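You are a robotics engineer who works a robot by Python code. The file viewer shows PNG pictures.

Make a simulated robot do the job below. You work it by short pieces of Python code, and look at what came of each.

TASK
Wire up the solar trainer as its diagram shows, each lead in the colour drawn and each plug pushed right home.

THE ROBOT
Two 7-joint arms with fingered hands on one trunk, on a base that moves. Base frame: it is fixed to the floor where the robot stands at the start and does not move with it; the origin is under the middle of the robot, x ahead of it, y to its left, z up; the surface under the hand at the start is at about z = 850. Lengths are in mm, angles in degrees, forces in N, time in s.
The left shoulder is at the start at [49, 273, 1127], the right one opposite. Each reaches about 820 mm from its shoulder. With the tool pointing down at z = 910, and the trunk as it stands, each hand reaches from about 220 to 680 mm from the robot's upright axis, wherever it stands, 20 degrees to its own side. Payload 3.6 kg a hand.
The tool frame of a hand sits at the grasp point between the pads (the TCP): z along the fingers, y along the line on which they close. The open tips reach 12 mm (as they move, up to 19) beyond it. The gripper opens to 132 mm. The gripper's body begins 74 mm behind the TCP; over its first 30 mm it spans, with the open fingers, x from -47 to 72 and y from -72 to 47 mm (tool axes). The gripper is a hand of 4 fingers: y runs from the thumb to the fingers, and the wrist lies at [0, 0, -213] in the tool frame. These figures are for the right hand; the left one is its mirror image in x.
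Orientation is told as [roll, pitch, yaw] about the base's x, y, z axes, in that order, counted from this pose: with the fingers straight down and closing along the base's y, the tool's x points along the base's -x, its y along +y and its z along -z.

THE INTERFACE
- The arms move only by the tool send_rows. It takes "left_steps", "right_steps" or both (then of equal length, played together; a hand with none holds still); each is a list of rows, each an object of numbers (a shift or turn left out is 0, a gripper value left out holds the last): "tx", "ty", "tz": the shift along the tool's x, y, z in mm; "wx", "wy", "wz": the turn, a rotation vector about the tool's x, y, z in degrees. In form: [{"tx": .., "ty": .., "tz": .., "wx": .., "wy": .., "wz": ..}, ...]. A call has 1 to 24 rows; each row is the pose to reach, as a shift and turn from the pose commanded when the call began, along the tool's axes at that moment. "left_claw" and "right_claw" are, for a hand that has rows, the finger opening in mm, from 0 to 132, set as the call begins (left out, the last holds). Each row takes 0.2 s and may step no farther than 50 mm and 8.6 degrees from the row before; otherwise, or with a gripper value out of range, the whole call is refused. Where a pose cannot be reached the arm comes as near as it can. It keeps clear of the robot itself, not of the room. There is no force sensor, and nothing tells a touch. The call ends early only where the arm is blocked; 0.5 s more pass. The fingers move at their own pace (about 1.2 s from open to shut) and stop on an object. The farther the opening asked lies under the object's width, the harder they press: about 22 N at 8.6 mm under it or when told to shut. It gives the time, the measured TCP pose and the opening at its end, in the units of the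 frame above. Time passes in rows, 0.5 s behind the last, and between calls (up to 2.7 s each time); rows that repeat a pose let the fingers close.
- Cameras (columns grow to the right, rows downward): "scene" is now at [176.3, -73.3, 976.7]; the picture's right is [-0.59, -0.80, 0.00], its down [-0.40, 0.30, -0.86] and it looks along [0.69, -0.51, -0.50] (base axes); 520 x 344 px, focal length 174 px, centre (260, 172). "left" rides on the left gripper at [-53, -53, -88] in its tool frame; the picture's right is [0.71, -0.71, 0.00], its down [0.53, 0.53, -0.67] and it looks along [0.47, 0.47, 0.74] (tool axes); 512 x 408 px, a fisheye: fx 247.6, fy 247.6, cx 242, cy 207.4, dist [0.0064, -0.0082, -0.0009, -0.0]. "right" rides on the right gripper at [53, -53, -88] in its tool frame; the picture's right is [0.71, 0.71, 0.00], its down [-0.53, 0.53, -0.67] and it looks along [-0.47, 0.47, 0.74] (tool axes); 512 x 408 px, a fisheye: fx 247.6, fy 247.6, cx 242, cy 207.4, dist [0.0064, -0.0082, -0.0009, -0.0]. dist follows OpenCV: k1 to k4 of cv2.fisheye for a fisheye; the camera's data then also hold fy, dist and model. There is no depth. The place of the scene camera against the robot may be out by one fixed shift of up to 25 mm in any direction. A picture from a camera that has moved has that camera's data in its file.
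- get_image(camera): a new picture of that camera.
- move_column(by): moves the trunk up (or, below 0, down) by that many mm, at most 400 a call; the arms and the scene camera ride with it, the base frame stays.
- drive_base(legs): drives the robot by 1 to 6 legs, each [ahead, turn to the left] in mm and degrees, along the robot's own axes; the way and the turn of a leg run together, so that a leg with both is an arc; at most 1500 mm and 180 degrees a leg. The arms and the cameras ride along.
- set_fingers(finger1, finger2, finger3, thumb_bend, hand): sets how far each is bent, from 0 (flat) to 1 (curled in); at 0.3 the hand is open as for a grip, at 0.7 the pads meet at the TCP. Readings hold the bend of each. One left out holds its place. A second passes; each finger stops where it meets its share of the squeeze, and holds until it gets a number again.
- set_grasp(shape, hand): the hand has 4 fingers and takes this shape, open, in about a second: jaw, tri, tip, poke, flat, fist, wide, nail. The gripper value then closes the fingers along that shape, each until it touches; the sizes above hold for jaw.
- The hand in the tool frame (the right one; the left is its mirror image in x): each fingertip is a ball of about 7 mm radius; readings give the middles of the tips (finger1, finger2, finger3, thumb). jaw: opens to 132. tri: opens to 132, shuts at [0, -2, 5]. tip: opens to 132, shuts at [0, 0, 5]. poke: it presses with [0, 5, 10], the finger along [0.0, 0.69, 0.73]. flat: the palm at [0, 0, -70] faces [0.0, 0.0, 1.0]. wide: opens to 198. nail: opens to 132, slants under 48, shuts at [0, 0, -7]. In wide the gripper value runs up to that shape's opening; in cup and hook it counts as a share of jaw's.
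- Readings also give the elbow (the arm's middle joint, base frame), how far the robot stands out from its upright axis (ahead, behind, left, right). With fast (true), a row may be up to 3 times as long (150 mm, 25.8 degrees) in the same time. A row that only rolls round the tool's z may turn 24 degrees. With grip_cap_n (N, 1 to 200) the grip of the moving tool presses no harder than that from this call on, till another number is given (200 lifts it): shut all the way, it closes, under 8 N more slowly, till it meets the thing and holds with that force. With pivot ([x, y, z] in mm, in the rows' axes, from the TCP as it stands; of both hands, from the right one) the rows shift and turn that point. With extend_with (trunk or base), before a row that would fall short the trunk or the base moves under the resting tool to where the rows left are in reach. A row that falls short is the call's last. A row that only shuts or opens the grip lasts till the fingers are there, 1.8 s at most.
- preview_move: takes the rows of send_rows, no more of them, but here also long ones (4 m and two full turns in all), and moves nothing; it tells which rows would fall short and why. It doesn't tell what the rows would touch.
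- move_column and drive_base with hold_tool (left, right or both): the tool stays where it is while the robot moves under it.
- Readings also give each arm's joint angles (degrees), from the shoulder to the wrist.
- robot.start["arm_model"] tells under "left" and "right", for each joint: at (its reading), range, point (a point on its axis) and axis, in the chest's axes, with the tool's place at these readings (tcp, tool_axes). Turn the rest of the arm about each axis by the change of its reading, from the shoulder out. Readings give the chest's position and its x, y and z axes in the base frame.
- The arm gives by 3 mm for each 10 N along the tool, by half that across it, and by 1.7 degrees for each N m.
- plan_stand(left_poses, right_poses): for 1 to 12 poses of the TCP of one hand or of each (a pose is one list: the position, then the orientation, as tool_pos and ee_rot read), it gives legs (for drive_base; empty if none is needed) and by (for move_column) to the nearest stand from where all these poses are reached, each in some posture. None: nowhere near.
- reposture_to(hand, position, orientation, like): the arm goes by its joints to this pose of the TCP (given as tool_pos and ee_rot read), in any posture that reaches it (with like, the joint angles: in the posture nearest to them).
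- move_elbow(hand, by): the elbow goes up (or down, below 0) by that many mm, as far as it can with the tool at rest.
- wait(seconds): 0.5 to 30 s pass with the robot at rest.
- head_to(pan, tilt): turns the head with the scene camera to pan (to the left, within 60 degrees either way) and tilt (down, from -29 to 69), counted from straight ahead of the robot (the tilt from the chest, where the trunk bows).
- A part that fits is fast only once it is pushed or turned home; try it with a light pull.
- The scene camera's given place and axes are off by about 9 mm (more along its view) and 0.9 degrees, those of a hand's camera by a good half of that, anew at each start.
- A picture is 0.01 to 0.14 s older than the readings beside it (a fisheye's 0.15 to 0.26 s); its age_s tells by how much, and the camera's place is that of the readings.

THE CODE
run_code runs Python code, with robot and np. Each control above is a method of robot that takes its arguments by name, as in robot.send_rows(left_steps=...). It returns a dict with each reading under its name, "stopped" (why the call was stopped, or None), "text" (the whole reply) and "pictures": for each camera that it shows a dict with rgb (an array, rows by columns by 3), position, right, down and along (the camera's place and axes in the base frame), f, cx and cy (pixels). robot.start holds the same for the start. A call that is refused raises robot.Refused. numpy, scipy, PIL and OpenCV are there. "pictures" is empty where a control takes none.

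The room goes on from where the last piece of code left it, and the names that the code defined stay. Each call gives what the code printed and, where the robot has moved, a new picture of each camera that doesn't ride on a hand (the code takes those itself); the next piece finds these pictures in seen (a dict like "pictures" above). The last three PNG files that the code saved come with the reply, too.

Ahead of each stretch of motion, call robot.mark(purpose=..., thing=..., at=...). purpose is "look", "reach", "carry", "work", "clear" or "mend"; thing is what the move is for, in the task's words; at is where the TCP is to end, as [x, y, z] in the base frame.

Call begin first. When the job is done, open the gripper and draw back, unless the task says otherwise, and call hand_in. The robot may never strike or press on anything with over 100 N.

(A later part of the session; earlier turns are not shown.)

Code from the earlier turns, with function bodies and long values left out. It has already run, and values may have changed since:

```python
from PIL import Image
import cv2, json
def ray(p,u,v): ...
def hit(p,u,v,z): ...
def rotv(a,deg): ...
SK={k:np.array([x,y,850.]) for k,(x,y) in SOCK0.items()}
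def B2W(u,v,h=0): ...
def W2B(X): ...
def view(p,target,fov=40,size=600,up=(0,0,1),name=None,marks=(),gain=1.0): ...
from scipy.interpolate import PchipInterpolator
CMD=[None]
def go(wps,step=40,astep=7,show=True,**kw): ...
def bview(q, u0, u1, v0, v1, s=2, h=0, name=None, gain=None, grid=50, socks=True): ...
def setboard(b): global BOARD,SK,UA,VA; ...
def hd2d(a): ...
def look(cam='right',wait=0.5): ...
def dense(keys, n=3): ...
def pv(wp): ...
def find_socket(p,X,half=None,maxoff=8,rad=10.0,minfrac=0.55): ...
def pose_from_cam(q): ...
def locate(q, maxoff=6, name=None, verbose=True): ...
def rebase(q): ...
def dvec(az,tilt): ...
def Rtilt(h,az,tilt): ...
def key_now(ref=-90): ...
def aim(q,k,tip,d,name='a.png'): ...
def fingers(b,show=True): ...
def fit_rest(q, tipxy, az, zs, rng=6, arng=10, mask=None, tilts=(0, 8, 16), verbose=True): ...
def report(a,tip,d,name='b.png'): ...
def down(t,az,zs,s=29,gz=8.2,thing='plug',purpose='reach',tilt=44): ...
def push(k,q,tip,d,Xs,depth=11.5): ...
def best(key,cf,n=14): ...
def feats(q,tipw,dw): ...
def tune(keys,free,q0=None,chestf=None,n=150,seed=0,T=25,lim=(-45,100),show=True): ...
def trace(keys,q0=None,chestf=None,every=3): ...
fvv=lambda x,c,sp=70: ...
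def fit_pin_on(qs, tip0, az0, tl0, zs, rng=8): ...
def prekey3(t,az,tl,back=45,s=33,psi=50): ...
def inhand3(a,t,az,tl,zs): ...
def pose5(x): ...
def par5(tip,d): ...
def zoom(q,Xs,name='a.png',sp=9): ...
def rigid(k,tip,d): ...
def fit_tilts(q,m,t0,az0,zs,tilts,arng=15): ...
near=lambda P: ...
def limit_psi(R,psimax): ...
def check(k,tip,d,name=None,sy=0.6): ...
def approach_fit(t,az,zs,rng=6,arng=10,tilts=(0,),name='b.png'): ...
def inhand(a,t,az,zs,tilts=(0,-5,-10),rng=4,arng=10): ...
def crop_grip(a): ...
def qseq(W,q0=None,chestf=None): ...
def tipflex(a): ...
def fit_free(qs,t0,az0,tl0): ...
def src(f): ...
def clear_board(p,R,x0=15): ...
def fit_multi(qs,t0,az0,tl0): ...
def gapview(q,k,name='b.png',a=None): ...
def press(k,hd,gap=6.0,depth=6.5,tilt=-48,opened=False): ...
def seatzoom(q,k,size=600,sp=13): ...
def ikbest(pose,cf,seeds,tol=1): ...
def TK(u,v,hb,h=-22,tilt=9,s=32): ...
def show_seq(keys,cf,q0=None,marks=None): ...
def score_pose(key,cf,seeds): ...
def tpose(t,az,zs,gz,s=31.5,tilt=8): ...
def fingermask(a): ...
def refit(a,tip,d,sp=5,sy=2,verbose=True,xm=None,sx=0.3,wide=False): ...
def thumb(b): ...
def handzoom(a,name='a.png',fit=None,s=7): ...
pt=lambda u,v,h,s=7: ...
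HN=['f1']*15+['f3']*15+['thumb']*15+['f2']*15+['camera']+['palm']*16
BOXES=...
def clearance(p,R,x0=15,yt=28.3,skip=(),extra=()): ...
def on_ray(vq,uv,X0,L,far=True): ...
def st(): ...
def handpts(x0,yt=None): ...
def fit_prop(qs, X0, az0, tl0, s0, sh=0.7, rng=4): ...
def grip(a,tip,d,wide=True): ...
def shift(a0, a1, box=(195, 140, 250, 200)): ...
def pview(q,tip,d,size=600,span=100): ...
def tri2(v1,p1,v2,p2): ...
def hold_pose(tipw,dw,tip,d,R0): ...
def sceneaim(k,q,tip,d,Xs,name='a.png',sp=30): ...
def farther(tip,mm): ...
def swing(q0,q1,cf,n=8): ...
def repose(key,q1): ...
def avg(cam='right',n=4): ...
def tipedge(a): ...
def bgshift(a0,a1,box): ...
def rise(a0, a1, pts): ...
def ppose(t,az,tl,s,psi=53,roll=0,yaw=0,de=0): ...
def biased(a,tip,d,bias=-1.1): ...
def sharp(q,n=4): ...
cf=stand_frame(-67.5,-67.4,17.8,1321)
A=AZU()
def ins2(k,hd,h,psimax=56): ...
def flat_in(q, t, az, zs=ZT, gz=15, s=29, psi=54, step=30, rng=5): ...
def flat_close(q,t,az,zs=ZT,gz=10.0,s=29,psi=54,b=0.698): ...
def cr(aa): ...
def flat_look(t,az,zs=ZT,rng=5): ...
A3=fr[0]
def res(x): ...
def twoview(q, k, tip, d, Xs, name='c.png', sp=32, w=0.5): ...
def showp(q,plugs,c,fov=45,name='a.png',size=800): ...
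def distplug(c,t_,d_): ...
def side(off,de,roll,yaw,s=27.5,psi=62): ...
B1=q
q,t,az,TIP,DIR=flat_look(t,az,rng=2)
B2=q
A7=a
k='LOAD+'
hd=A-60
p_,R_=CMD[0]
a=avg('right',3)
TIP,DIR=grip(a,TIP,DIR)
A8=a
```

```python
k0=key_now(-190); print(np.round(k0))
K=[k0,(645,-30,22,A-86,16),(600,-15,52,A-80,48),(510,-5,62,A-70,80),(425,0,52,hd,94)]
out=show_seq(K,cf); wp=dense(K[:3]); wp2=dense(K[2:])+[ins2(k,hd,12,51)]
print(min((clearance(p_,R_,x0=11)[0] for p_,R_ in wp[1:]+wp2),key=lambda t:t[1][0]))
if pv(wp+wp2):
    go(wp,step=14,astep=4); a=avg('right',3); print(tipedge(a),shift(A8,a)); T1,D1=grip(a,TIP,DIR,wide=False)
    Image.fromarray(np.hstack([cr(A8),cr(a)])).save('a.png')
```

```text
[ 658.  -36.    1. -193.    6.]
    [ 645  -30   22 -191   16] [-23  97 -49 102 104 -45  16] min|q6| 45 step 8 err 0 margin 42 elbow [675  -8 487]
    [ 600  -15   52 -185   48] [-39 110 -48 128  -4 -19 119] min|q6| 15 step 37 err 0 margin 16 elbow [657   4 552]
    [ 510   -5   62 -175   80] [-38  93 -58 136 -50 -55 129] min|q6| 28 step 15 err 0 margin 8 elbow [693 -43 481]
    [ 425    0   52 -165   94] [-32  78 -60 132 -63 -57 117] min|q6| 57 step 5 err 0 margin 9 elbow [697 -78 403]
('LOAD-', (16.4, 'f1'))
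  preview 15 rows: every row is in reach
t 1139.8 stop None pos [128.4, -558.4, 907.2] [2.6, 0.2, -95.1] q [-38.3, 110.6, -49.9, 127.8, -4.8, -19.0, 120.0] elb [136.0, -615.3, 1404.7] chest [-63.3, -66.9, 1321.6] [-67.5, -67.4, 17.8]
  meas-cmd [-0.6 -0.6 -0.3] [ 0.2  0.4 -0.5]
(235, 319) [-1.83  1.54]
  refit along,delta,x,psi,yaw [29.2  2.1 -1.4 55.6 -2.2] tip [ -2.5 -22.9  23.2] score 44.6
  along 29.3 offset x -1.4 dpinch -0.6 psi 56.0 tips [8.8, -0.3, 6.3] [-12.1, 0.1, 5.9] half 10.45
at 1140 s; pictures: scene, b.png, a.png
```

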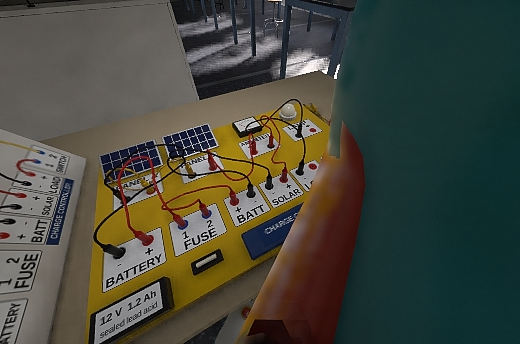

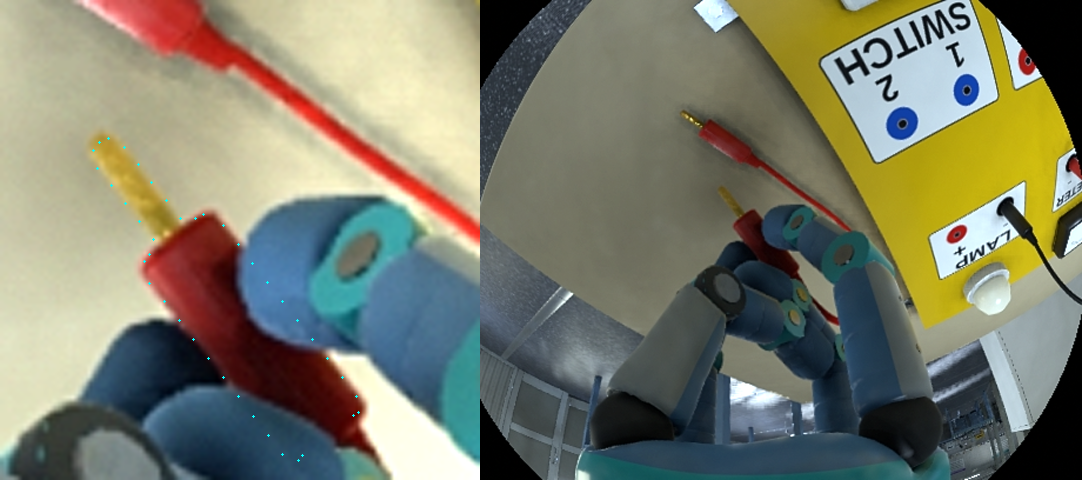

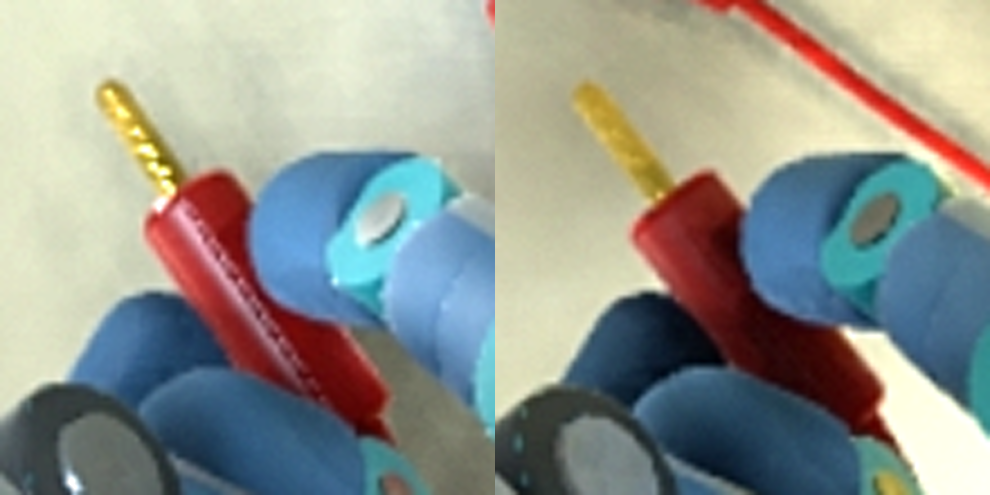

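```python
TIP,DIR=T1,D1; A9=a
wp2=dense(K[2:])+[ins2(k,hd,12,51)]
print(min((clearance(p_,R_,x0=11)[0] for p_,R_ in wp2),key=lambda t:t[1][0]))
go(wp2,step=16,astep=4); a=look(); print(tipedge(a)); q=locate(sharp(a)); T1,D1=grip(a,TIP,DIR,wide=False); Xs=aim(q,k,T1,D1,'a.png'); T2,D2=twoview(q,k,T1,D1,Xs)
```

```text
('LOAD-', (14.8, 'f1'))
t 1143.5 stop None pos [187.4, -384.3, 895.4] [50.8, 2.1, -75.1] q [-37.1, 72.5, -53.6, 129.1, -66.2, -52.7, 117.6] elb [16.5, -628.7, 1238.8] chest [-63.3, -66.8, 1321.6] [-67.5, -67.4, 17.8]
  meas-cmd [ 0.9 -2.1  0.4] [ 0.   0.2 -0.5]
(233, 328)
located by 4 sockets: shift [-0.6  0.4 -1.1] rot [-0.01 -0.01  0.05] rms 0.04
  refit along,delta,x,psi,yaw [30.2  2.7 -1.4 59.4 -4.4] tip [ -3.7 -24.5  22.7] score 45.8
  along 30.3 offset x -1.4 dpinch 0.2 psi 59.0 tips [8.8, -0.3, 6.3] [-12.1, 0.1, 5.9] half 10.45
pin - hole [-1.27 -1.96 11.33] lean [-7.7 -4.5]
  scene shifted [-1.8  1.9  0. ]
  two views [31.2  3.5 -1.6 48.  -9.9] pin-hole [ 6.1 -3.3 10.9] lean [ 4.6 -6.7]
at 1150 s; pictures: scene, b.png, a.png, c.png
```

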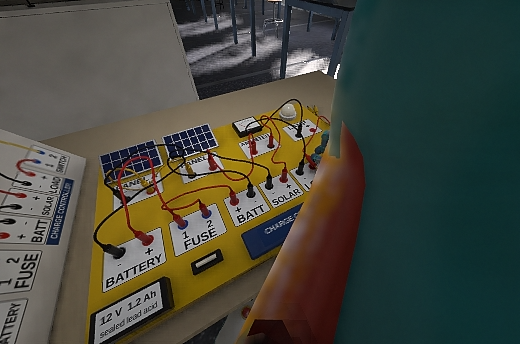

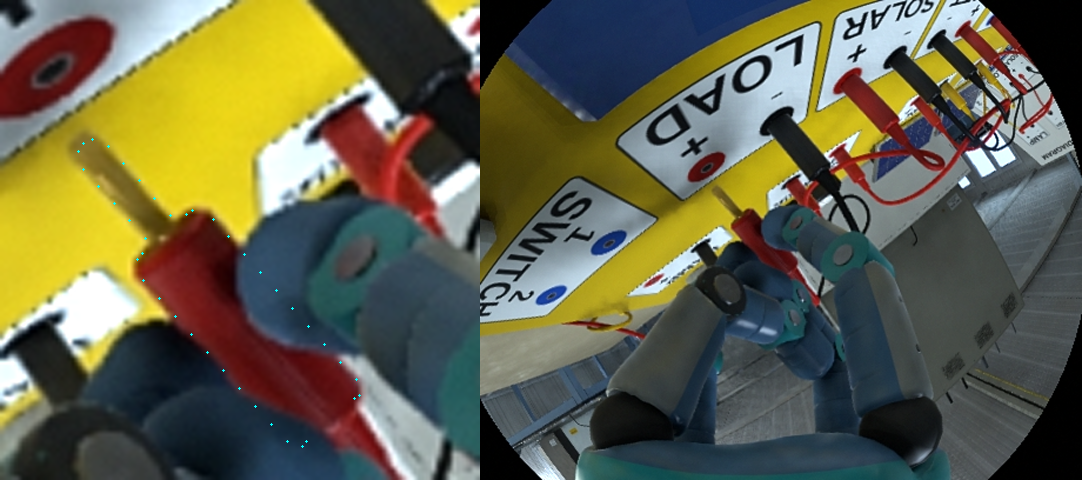

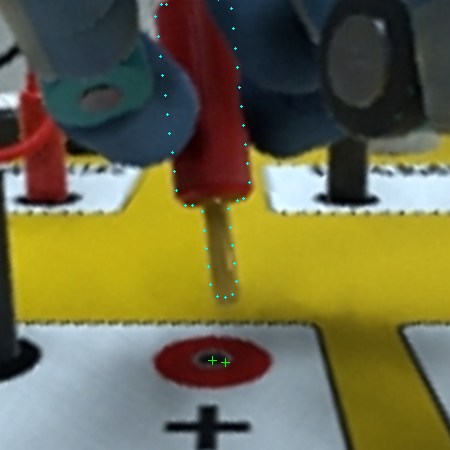

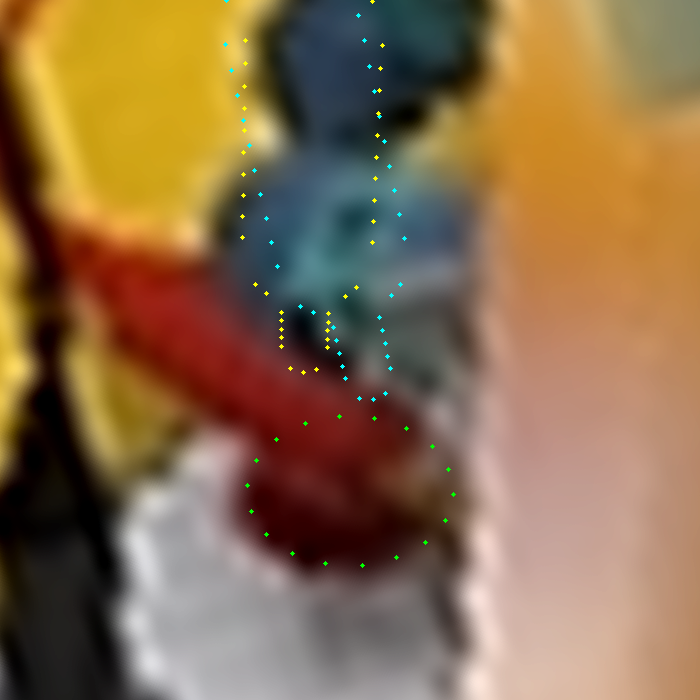

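```python
a=avg('right',4); q=locate(a); st(); Image.fromarray(cv2.resize(np.clip(a['rgb']*1.4,0,255).astype(np.uint8),None,fx=2.2,fy=2.2,interpolation=cv2.INTER_CUBIC)).save('a.png')
sc=avg('scene',8); im,vs=view(sc,B2W(430,40,20),30,900,gain=1.5); Image.fromarray(im).save('b.png')
ll=locate(avg('left',8)); im,vl=view(ll,B2W(500,30,10),26,900,gain=1.4); Image.fromarray(im).save('c.png')
```

```text
located by 4 sockets: shift [-0.6  0.4 -1.1] rot [-0.   -0.    0.05] rms 0.04
[[8.8, -0.3, 6.3], [0.6, -6.1, -22.7], [-12.1, 0.1, 5.9], [0.4, 23.0, -40.2]] [0.68, 0.87, 0.66, 1.0]
located by 2 sockets: shift [ 0.5  0.1 -0.1] rot [ 0.06 -0.01 -0.09] rms 0.08
at 1151 s; pictures: a.png, b.png, c.png
```

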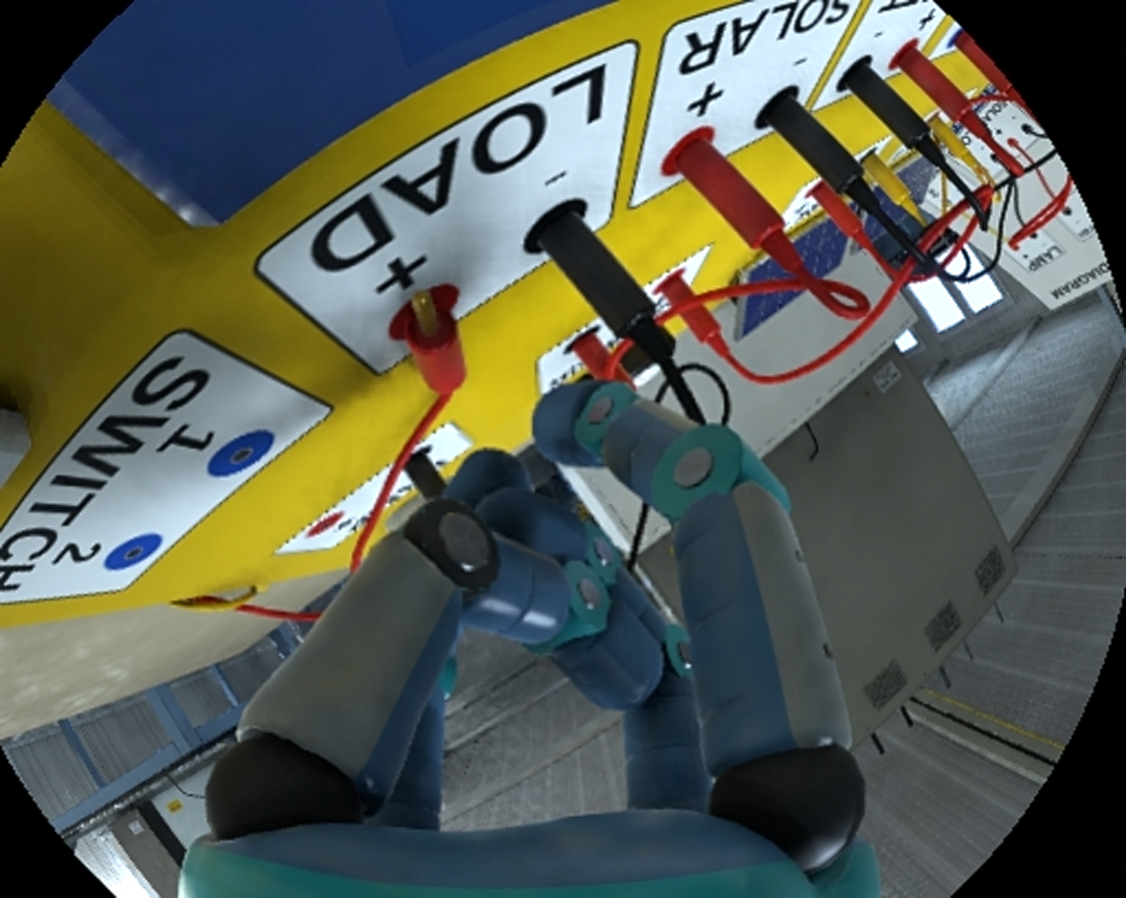

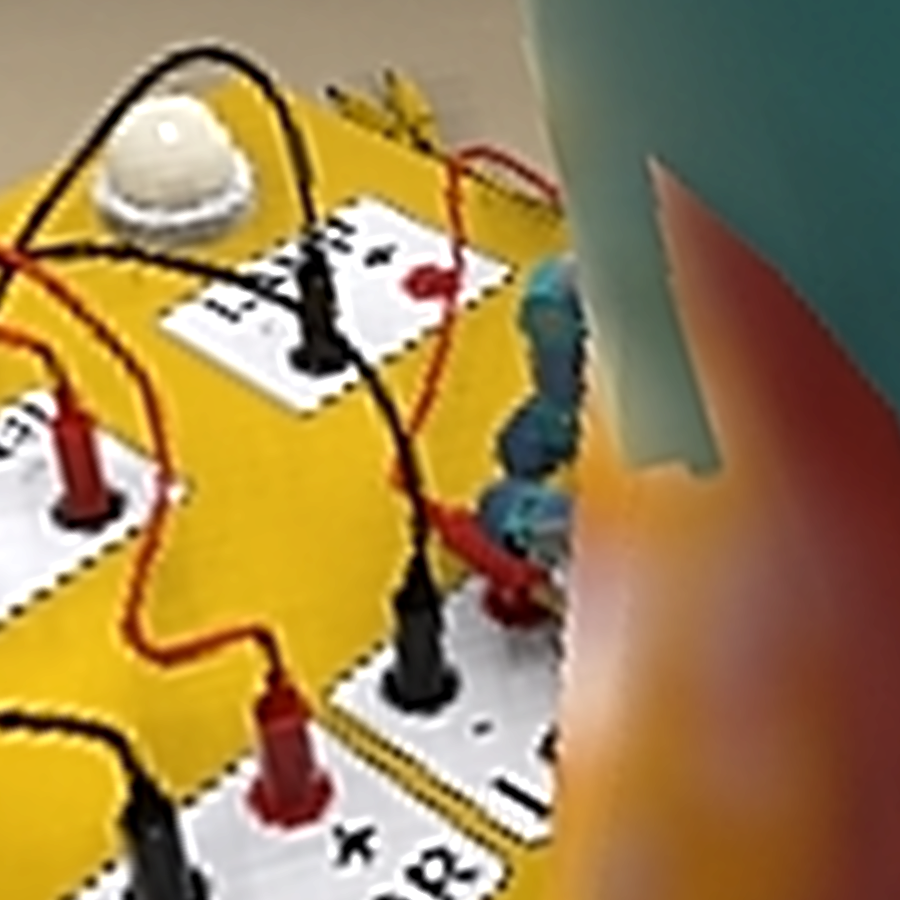

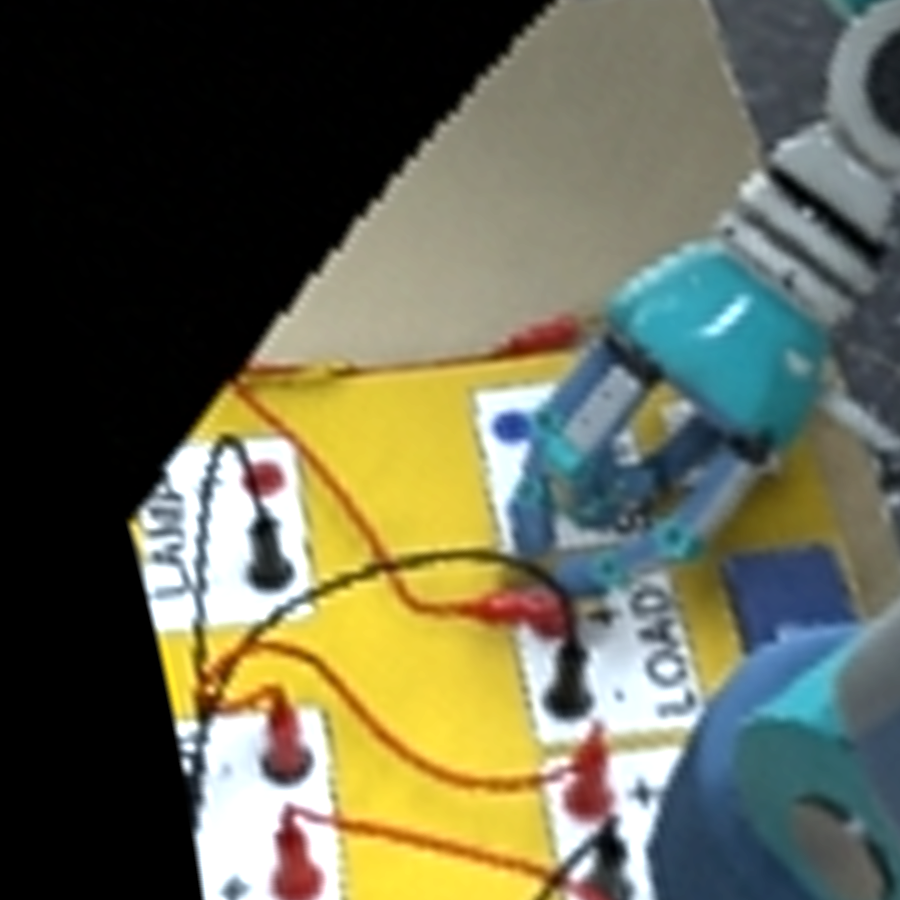

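```python
for nm,f in (('scene',find_socket(sc,SK['LOAD+'],maxoff=6)),): pass
scs={k_:v for k_,v in sc.items() if not isinstance(k_,tuple)}; scs['position']=sc['position']+[-2.5,0.2,0]
m=fingermask(a); views=[(q,m,1.0),(scs,None,0.5),(ll,None,0.5)]
t0_=hit(q,421/2.2,295/2.2,BOARD[2]+3); print(W2B(t0_))
t,az,tl=fit_pin_on(views,t0_,A-85,10,BOARD[2],rng=4); f_,t3,az3,tl3=fit_rest(q,t0_,A-85,BOARD[2],rng=6,arng=10,mask=m,tilts=(0,4,8,12)); print(W2B(t3).round(1),az3-A)
t4,az4,tl4=fit_free(views,t,az,tl)
showp(q,[(t4,az4,tl4)],t4-25*dvec(az4,tl4),30,'a.png',700); showp(scs,[(t4,az4,tl4)],t4-35*dvec(az4,tl4),14,'b.png',700); showp(ll,[(t4,az4,tl4)],t4-35*dvec(az4,tl4),9,'c.png',700)
```

```text
[413.63839074 -13.74525911   3.        ]
  tip [414.2 -16.7   1.9] heading -96.3 tilt 6.0 score 118.1
  fit by tilt [(0, 59.5), (4, 58.0), (8, 54.0), (12, 52.0)]
[414.2 -19.    5.7] -96.46647352644175
  two-view: tip [414.  -16.2   4. ] heading -97.1 tilt 2.1 axis over table at s=32 35.0 score 124.0
at 1151 s; pictures: a.png, b.png, c.png
```

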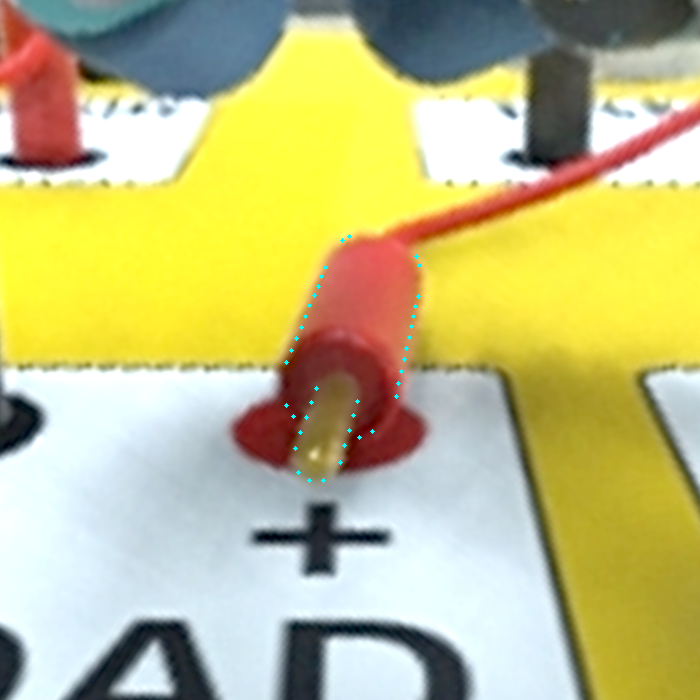

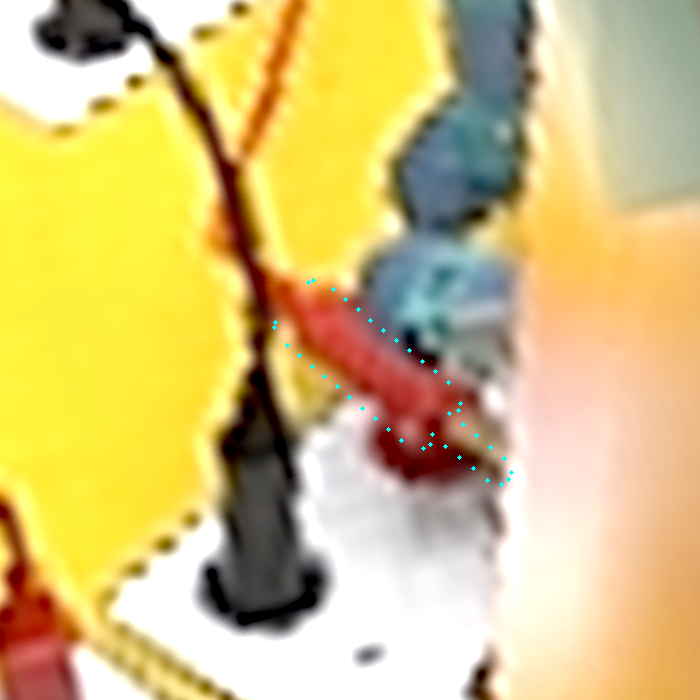

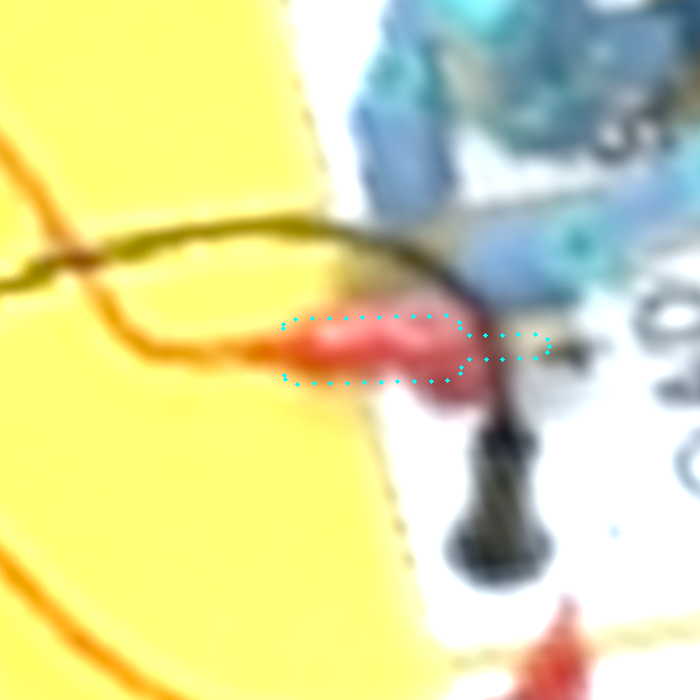

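```python
t,az=t3,az3
def tri_curve(v1,pts1,v2,pts2):
    # match points of a curve in view 1 with the nearest ray of the same curve in view 2
    P2=np.array(pts2,float); L=np.r_[0,np.cumsum(np.linalg.norm(np.diff(P2,axis=0),axis=1))]; s=np.linspace(0,L[-1],300); P2=PchipInterpolator(L,P2)(s); out=[]
    for p in pts1:
        r1=ray(v1,*p); r1=r1/np.linalg.norm(r1); best=None
        for p2 in P2:
            X=tri2(v1,p,v2,p2); e=np.linalg.norm(np.cross(X-v1['position'],r1))
            if best is None or e<best[0]: best=(e,X)
        out.append(best[1]); print('   ',W2B(best[1]).round(),round(best[0],1))
    return np.array(out)
print('arch from LOAD-'); ARCH1=tri_curve(vl,[(572,640),(565,595),(530,568),(470,553),(400,563),(330,590),(260,640)],vs,[(418,560),(420,510),(405,440),(370,370),(300,305),(220,268),(120,250),(25,252)])
print('arch from L-'); ARCH2=tri_curve(vl,[(262,515),(245,470),(228,440),(208,480),(198,600)],vs,[(315,255),(305,160),(270,75),(205,50),(140,90),(70,170),(20,250)])
bview(q,400,500,-130,-40,s=8,h=14,grid=10,name='a.png'); bview(scs,380,500,-130,-20,s=6,h=14,grid=10,name='b.png'); bview(ll,380,560,-130,-20,s=5,h=14,grid=10,name='c.png')
```

```text
arch from LOAD-
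    [375.   1.  45.] 0.8
    [378.   4.  68.] 0.0
    [343.  24. 134.] 0.0
    [385.  38.  89.] 0.0
    [381.  63.  93.] 0.0
    [374.  88.  91.] 0.0
    [360. 114.  86.] 0.0
arch from L-
    [450. 110.  41.] 0.1
    [453. 115.  66.] 0.0
    [432. 119. 108.] 0.0
    [468. 130.  44.] 0.0
    [383. 134.  82.] 0.0
at 1151 s; pictures: a.png, b.png, c.png
```

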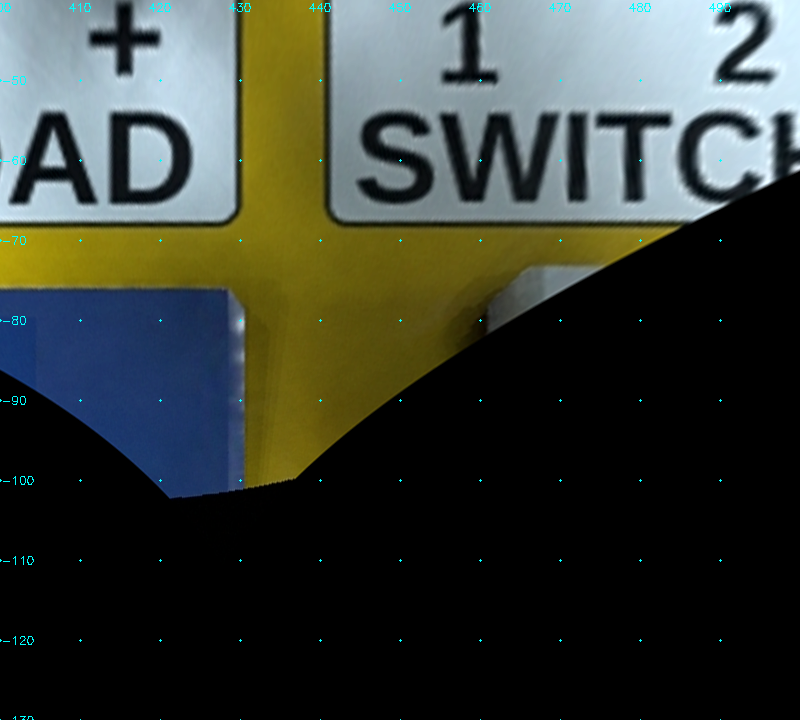

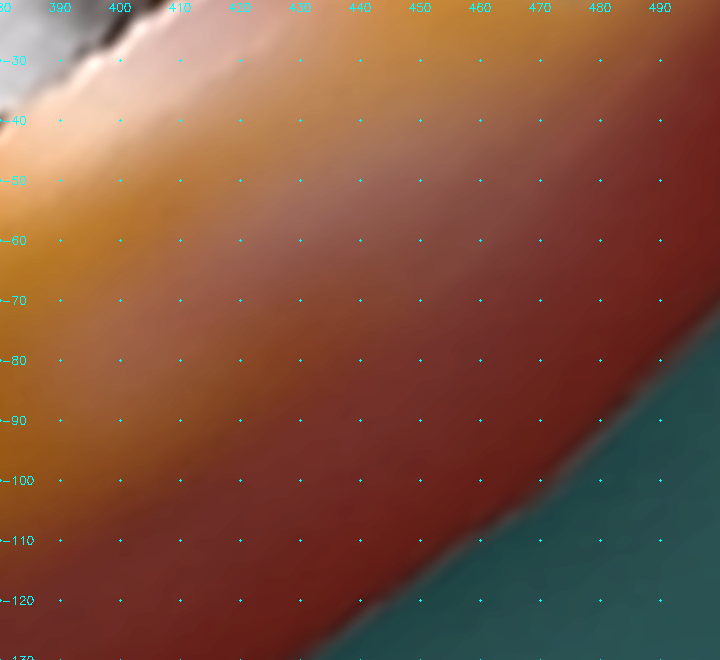

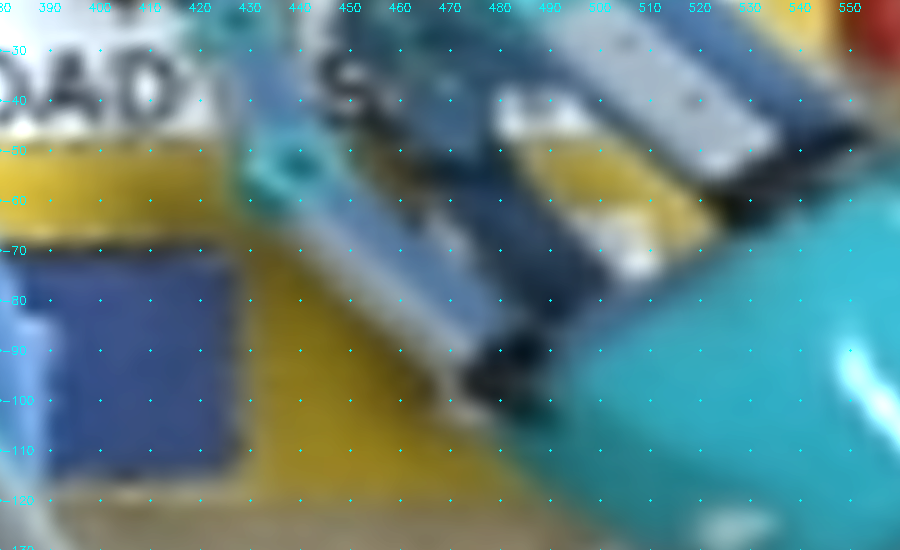

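```python
def cordpts(c):
    c=np.array(c,float); L=np.r_[0,np.cumsum(np.linalg.norm(np.diff(c,axis=0),axis=1))]; return np.array([B2W(*x) for x in PchipInterpolator(L,c)(np.arange(0,L[-1],5))])
CORDS={'k_load':cordpts([(377,0,44),(378,4,68),(383,20,82),(385,38,89),(381,63,93),(374,88,91),(360,114,86)]),'k_lamp':cordpts([(453,110,44),(453,115,70),(440,119,105),(415,125,110),(383,134,82)])}
def cordclear(p,R,x0=13):
    H=handpts(x0); X=p+H[:,:3]@R.T; out=[]
    for nm,c in CORDS.items():
        dd=np.linalg.norm(X[:,None]-c[None],axis=2).min(1)-H[:,3]-1.5; i=dd.argmin(); out.append((nm,float(dd[i].round(1)),HN[i]))
    return out
BOXES['controller']=(190,430.5,-120,-73,13); BOXES['dusk']=(460,520,-112,-68,15)
for ps,yw in ((63,0),(63,-8),(63,-14),(70,-8),(56,-8)):
    p_,R_=ppose(t,az,0,29,psi=ps,yaw=yw,de=2.3); print(ps,yw,clearance(p_,R_,x0=13)[:2],cordclear(p_,R_))
rebase(q); k0=key_now(-170); print(np.round(k0))
K=[k0,(440,-5,65,A-66,86),(475,-5,65,A-85,50),(462,6,38,A-102,22),(425,10,24,A-104,18),(417,10,17,A-104,18)]
out=show_seq(K,cf); wp=dense(K); print([min(cordclear(*w),key=lambda x:x[1])[1] for w in wp],min((clearance(p_,R_,x0=13)[0] for p_,R_ in wp),key=lambda t:t[1][0])); pv(wp)
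```

```text
63 0 [('board', (0.5, 'f1')), ('LOAD-', (12.3, 'f1'))] [('k_load', -9.3, 'palm'), ('k_lamp', 6.5, 'palm')]
63 -8 [('board', (0.5, 'f1')), ('LOAD-', (15.7, 'f1'))] [('k_load', -2.4, 'palm'), ('k_lamp', 7.3, 'palm')]
63 -14 [('board', (0.5, 'f1')), ('LOAD-', (17.9, 'f1'))] [('k_load', 3.0, 'palm'), ('k_lamp', 10.1, 'palm')]
70 -8 [('board', (0.5, 'f1')), ('LOAD-', (14.2, 'f1'))] [('k_load', -7.6, 'f1'), ('k_lamp', 23.6, 'palm')]
56 -8 [('board', (0.6, 'f1')), ('L-', (15.3, 'f2'))] [('k_load', 2.0, 'palm'), ('k_lamp', -7.8, 'palm')]
[ 414.   -1.   42. -165.   96.]
    [ 440   -5   65 -171   86] [-36  82 -54 139 -49 -59 112] min|q6| 57 step 8 err 0 margin 5 elbow [701 -75 427]
    [ 475   -5   65 -190   50] [-50  55   2 141  37 -74  54] min|q6| 47 step 41 err 9 margin 2 elbow [ 699 -188  368]
    [ 462    6   38 -207   22] [-30  59  -3 119  71 -87  59] min|q6| 79 step 7 err 0 margin 6 elbow [ 676 -104  329]
    [ 425   10   24 -209   18] [-21  58 -11 115  73 -87  63] min|q6| 87 step 5 err 0 margin 27 elbow [656 -75 309]
    [ 417   10   17 -209   18] [-19  58 -14 114  73 -86  64] min|q6| 86 step 2 err 0 margin 29 elbow [651 -70 304]
[34.6, 44.6, 50.3, 54.6, 56.9, 57.5, 56.5, 54.2, 50.0, 45.1, 40.3, 36.0, 27.1, -5.3] ('board', (9.6, 'f1'))
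  preview 15 rows: every row is in reach
at 1151 s; pictures: scene
```

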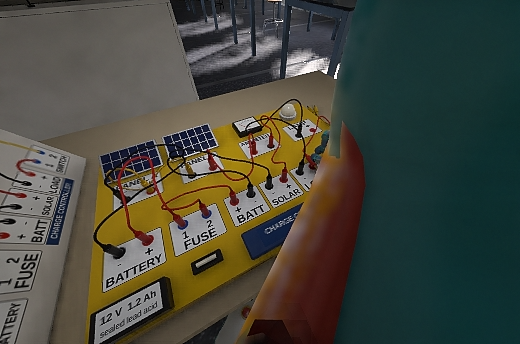

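```python
robot.mark(purpose="mend",thing="red plug, pick it up again",at=list(ppose(t,az,0,29,psi=63,yaw=-12,de=2.3)[0].round()))
fingers(0.66)
K=[k0,(445,-4,56,A-66,84),(482,2,52,A-85,52),(465,10,34,A-104,23)]
pH,RH=ppose(t,az,0,29,psi=63,yaw=-12,de=11.5); wp=dense(K)+[(pH+22*UA+[0,0,5],RH),(pH,RH)]
print([min(cordclear(*w),key=lambda x:x[1])[1] for w in wp[-4:]],min((clearance(p_,R_,x0=13)[0] for p_,R_ in wp),key=lambda t:t[1][0]))
if pv(wp):
    go(wp,step=22,astep=6.5); q,t,az,TIP,DIR=flat_look(t,az,zs=BOARD[2]); B1=q
    bview(q,380,500,-130,-20,s=7,h=12,grid=10,name='a.png'); print(W2B(q['position']).round())
```

```text
tips [13.4, -0.2, 4.2] [-13.1, 0.0, 5.1]
[41.5, 32.1, 18.5, -1.1] ('board', (9.7, 'f1'))
  preview 15 rows: every row is in reach
t 1155.9 stop None pos [201.9, -389.7, 871.9] [-26.8, 0.1, -122.8] q [2.2, 82.9, -52.8, 115.6, 88.8, -53.5, 72.3] elb [157.4, -617.5, 1259.4] chest [-63.2, -66.8, 1321.6] [-67.5, -67.4, 17.8]
  meas-cmd [ 0.7 -1.  -0.2] [-0.  -0.2  0.3]
  plug [408.5 -20.7   5.7] 253.6 score 41 G over surface 18.1 cmd 17.2 sockets 0 par [32.7 12.4  0.1 63.2 -1.8]
  along 32.7 offset x 0.1 dpinch 12.7 psi 63.0 tips [13.7, -0.4, 5.3] [-13.1, 0.0, 5.1] half 13.4
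[363.  19. 122.]
at 1157 s; pictures: scene, b.png, a.png
```

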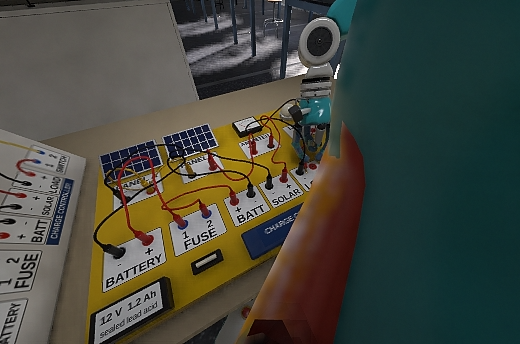

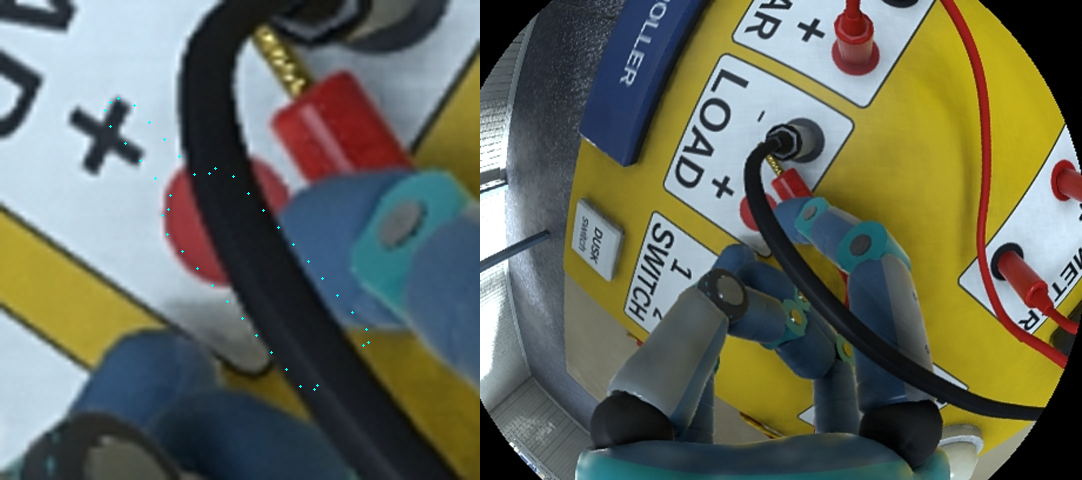

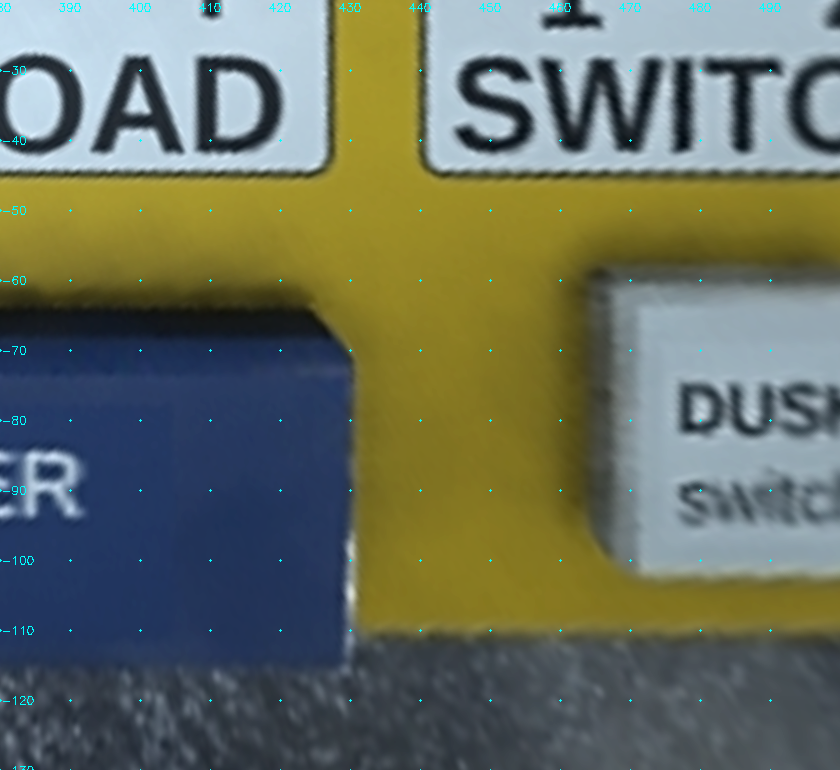

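```python
a=avg('right',4); q=locate(a); m=fingermask(a)
Image.fromarray(cv2.resize(np.clip(a['rgb']*1.5,0,255).astype(np.uint8),None,fx=2.4,fy=2.4,interpolation=cv2.INTER_CUBIC)).save('a.png')
sc=avg('scene',8); scs={k_:v for k_,v in sc.items() if not isinstance(k_,tuple)}; scs['position']=sc['position']+[-2.5,0.2,0]; im,vs=view(scs,B2W(420,40,30),30,900,gain=1.5); Image.fromarray(im).save('b.png')
ll=locate(avg('left',8)); im,vl=view(ll,B2W(460,40,20),22,900,gain=1.4); Image.fromarray(im).save('c.png')
t0_=hit(q,180+262/4,125+35/4,BOARD[2]+5.7); t1_=hit(q,180+312/4,125+98/4,BOARD[2]+5.7); print(W2B(t0_),W2B(t1_))
```

```text
no sockets seen
located by 1 sockets: shift [ 0.5  0.  -0.1] rot [ 0.07  0.   -0.09] rms 0.05
[390.25386339  -6.97082938   5.7       ] [393.58956275   2.27823073   5.7       ]
at 1157 s; pictures: a.png, b.png, c.png
```

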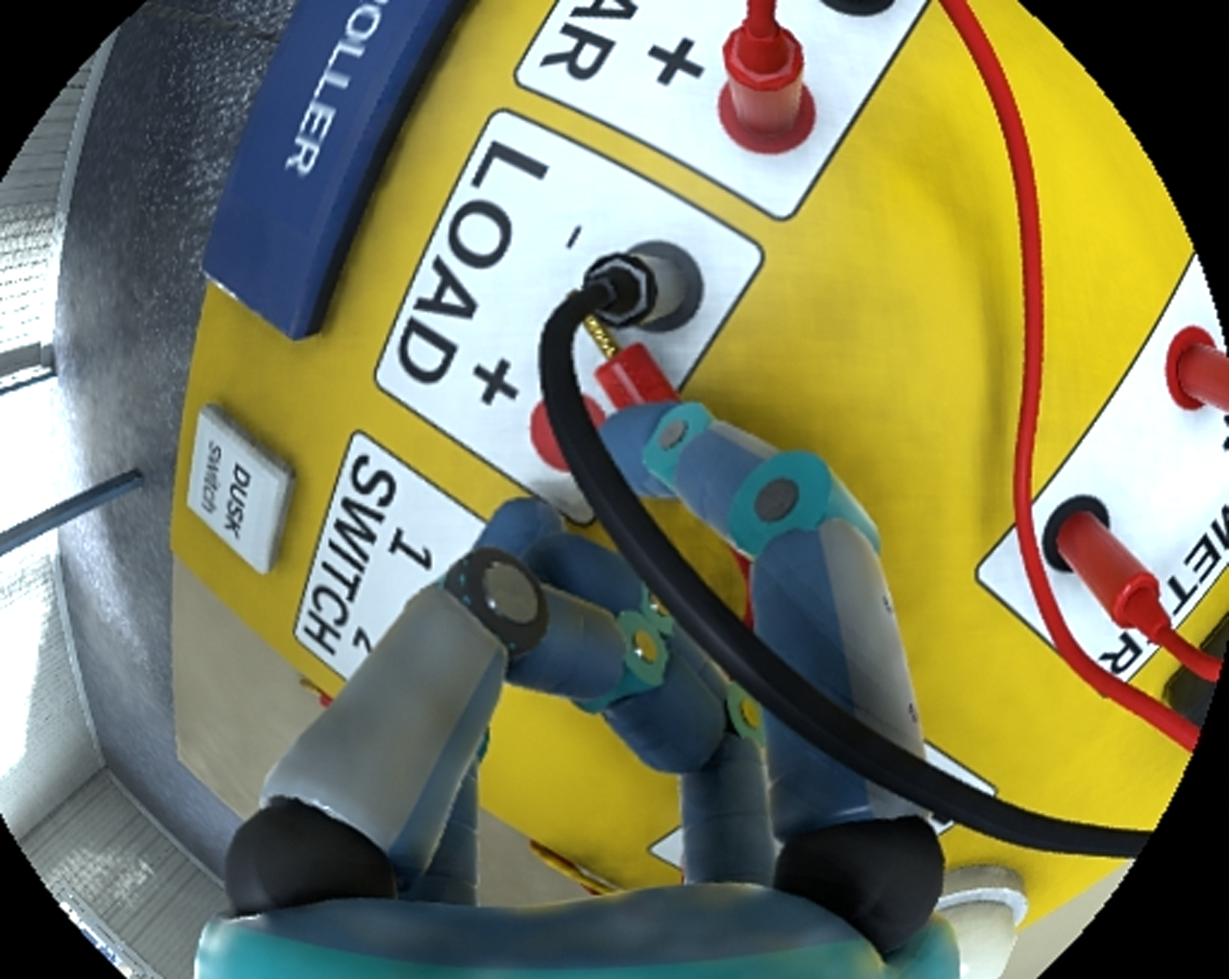

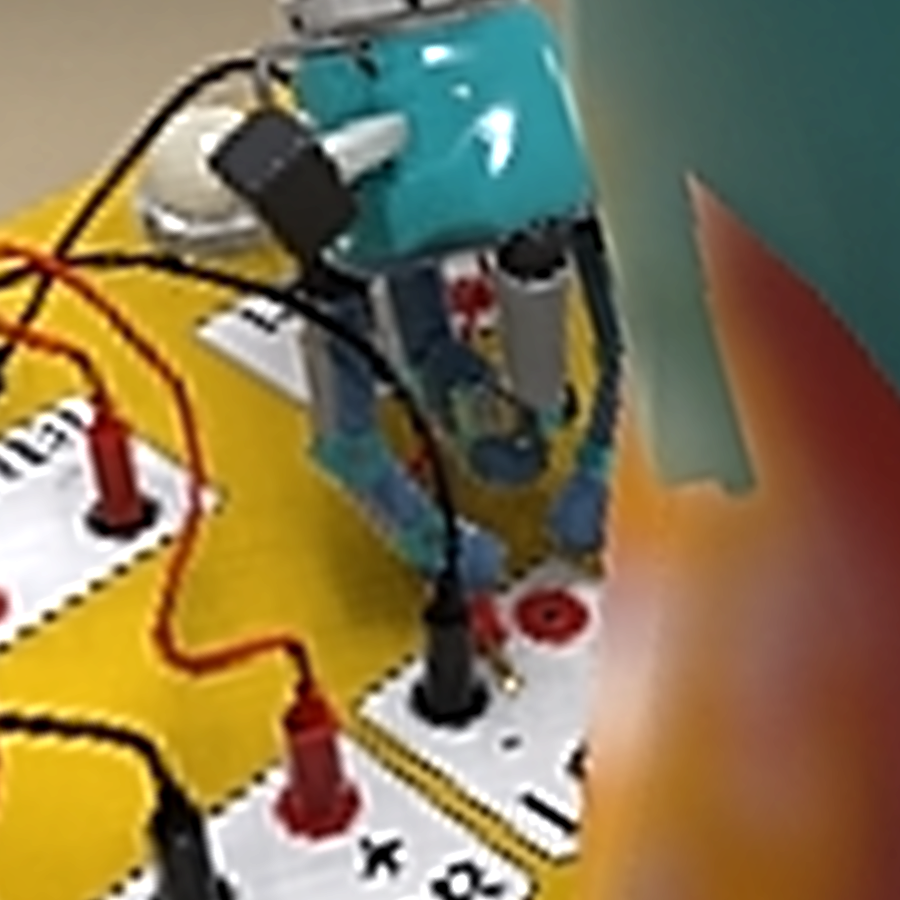

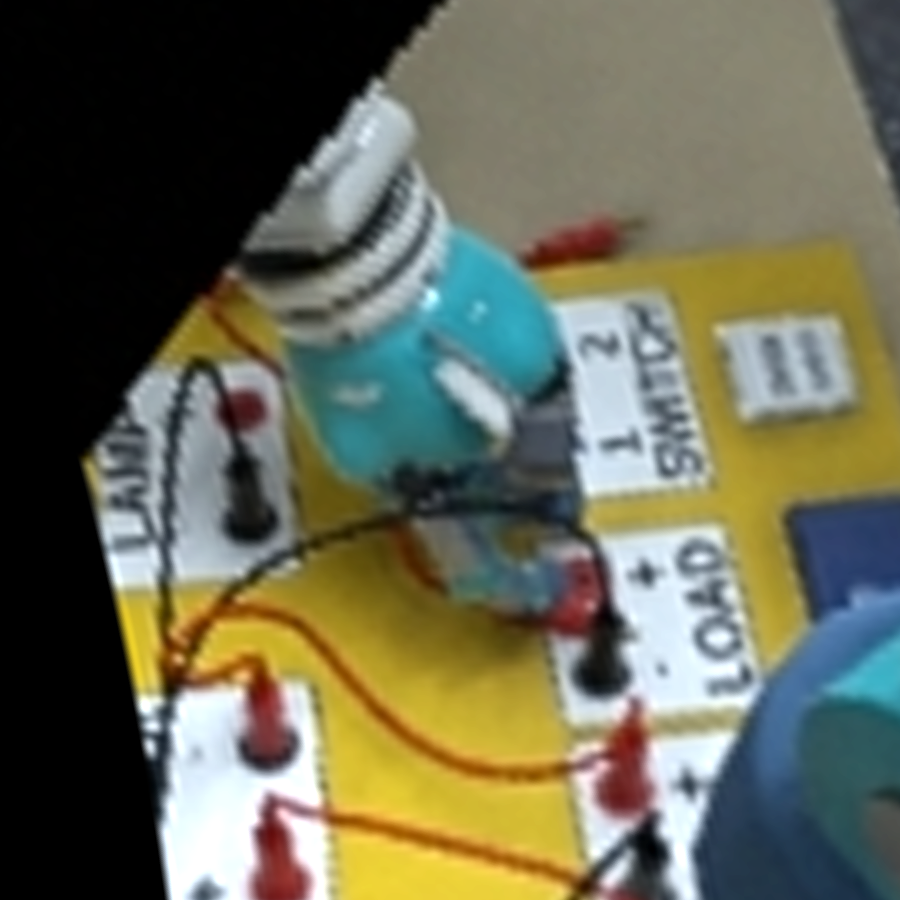

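```python
f_,t,az,tl=fit_rest(q,B2W(388,-13,5.7),A-110,BOARD[2],rng=4,arng=5,mask=None,tilts=(0,)); print(W2B(t).round(1),az-A)
showp(q,[(t,az,0)],t-25*dvec(az,0),35,'a.png',600)
def f1pose(ball,hdg,roll,tilt=27,x=15.2):
    R=rotv(hd2d(hdg),roll)@Rtilt('right',hdg,tilt); return ball-R@np.array([x,0,4.2]),R
c0=t-34*hd2d(az); lt=hd2d(az-90); Z=np.array([0,0,1.]); zb=BOARD[2]
def atz(p,h): p=p.copy(); p[2]=zb+h; return p
W1=[f1pose(atz(c0+2*lt,21),az,-12),f1pose(atz(c0+14.5*lt,18),az,-22),f1pose(atz(c0+14.5*lt,8.6),az,-22),f1pose(atz(c0-5*lt+3*hd2d(az),8.6),az,-14),f1pose(atz(c0-26*lt+6*hd2d(az),8.8),az+2,-2)]
pos,R=pose_from_cam(q); print('f1 now',W2B(pos+R@[15.5,0,4.2]).round())
for p_,R_ in W1: print(W2B(p_+R_@[15.2,0,4.2]).round(),W2B(p_+R_@[-15.2,0,4.2]).round(),clearance(p_,R_,x0=13)[:2],cordclear(p_,R_))
```

```text
fit by tilt [(0, 56.7)]
[386.6 -13.4   5.7] -115.14474163330829
f1 now [403.  16.  19.]
[399.  18.  21.] [426.   6.  15.] [('board', (7.0, 'f3')), ('LOAD-', (16.4, 'f1'))] [('k_load', 9.1, 'f1'), ('k_lamp', 25.4, 'palm')]
[388.  24.  18.] [413.  12.   7.] [('board', (-0.6, 'f3')), ('LOAD-', (12.7, 'f1'))] [('k_load', 9.0, 'f1'), ('k_lamp', 24.9, 'palm')]
[388.  24.   9.] [413.  12.  -3.] [('board', (-7.1, 'f3')), ('LOAD-', (12.7, 'f1'))] [('k_load', 13.3, 'f1'), ('k_lamp', 21.7, 'palm')]
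[404.  13.   9.] [431.  -0.   1.] [('board', (-6.3, 'f3')), ('LOAD-', (18.0, 'f1'))] [('k_load', 15.6, 'camera'), ('k_lamp', 28.2, 'palm')]
[422.   1.   9.] [450. -11.   8.] [('board', (-0.3, 'f3')), ('LOAD-', (24.5, 'f1'))] [('k_load', 12.3, 'camera'), ('k_lamp', 28.4, 'palm')]
at 1157 s; pictures: a.png
```

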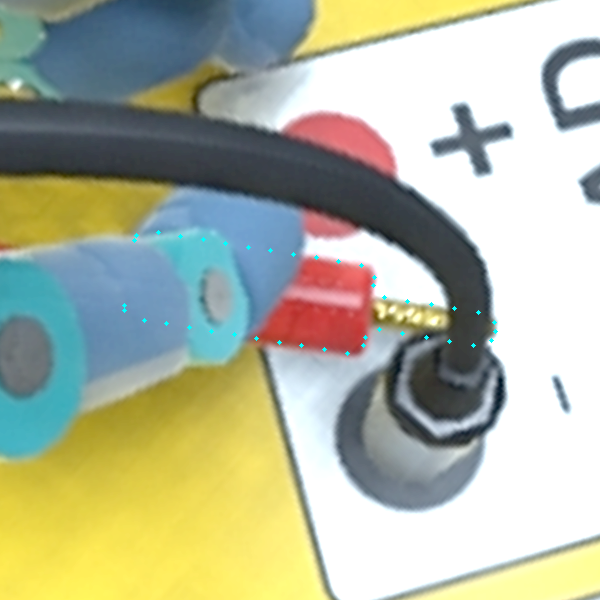

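```python
for yw in (0,-5,-10):
    p_,R_=ppose(t,az,0,31,psi=61,yaw=yw,de=2.3); print(yw,clearance(p_,R_,x0=13)[:2],cordclear(p_,R_))
rebase(q); p0,R0_=CMD[0]; pH,RH=ppose(t,az,0,31,psi=61,yaw=-5,de=25)
go([(p0+[0,0,14]+3*UA,R0_),(pH+4*UA,RH)],step=12,astep=5,show=False)
a=look(); q=locate(sharp(a)); m=fingermask(a); B1=q
Image.fromarray(cv2.resize(np.clip(q['rgb']*1.5,0,255).astype(np.uint8),None,fx=2.4,fy=2.4,interpolation=cv2.INTER_CUBIC)).save('a.png')
sc=avg('scene',8); scs={k_:v for k_,v in sc.items() if not isinstance(k_,tuple)}; scs['position']=sc['position']+[-2.5,0.2,0]; im,vs=view(scs,B2W(420,40,30),30,900,gain=1.5); Image.fromarray(im).save('b.png')
```

```text
0 [('board', (0.6, 'f1')), ('LOAD-', (10.0, 'f1'))] [('k_load', -7.2, 'palm'), ('k_lamp', 3.5, 'palm')]
-5 [('board', (0.6, 'f1')), ('LOAD-', (11.2, 'f1'))] [('k_load', -3.1, 'palm'), ('k_lamp', 6.4, 'palm')]
-10 [('board', (0.6, 'f1')), ('LOAD-', (11.4, 'thumb'))] [('k_load', -0.5, 'palm'), ('k_lamp', 7.8, 'palm')]
no sockets seen
at 1159 s; pictures: scene, a.png, b.png
```

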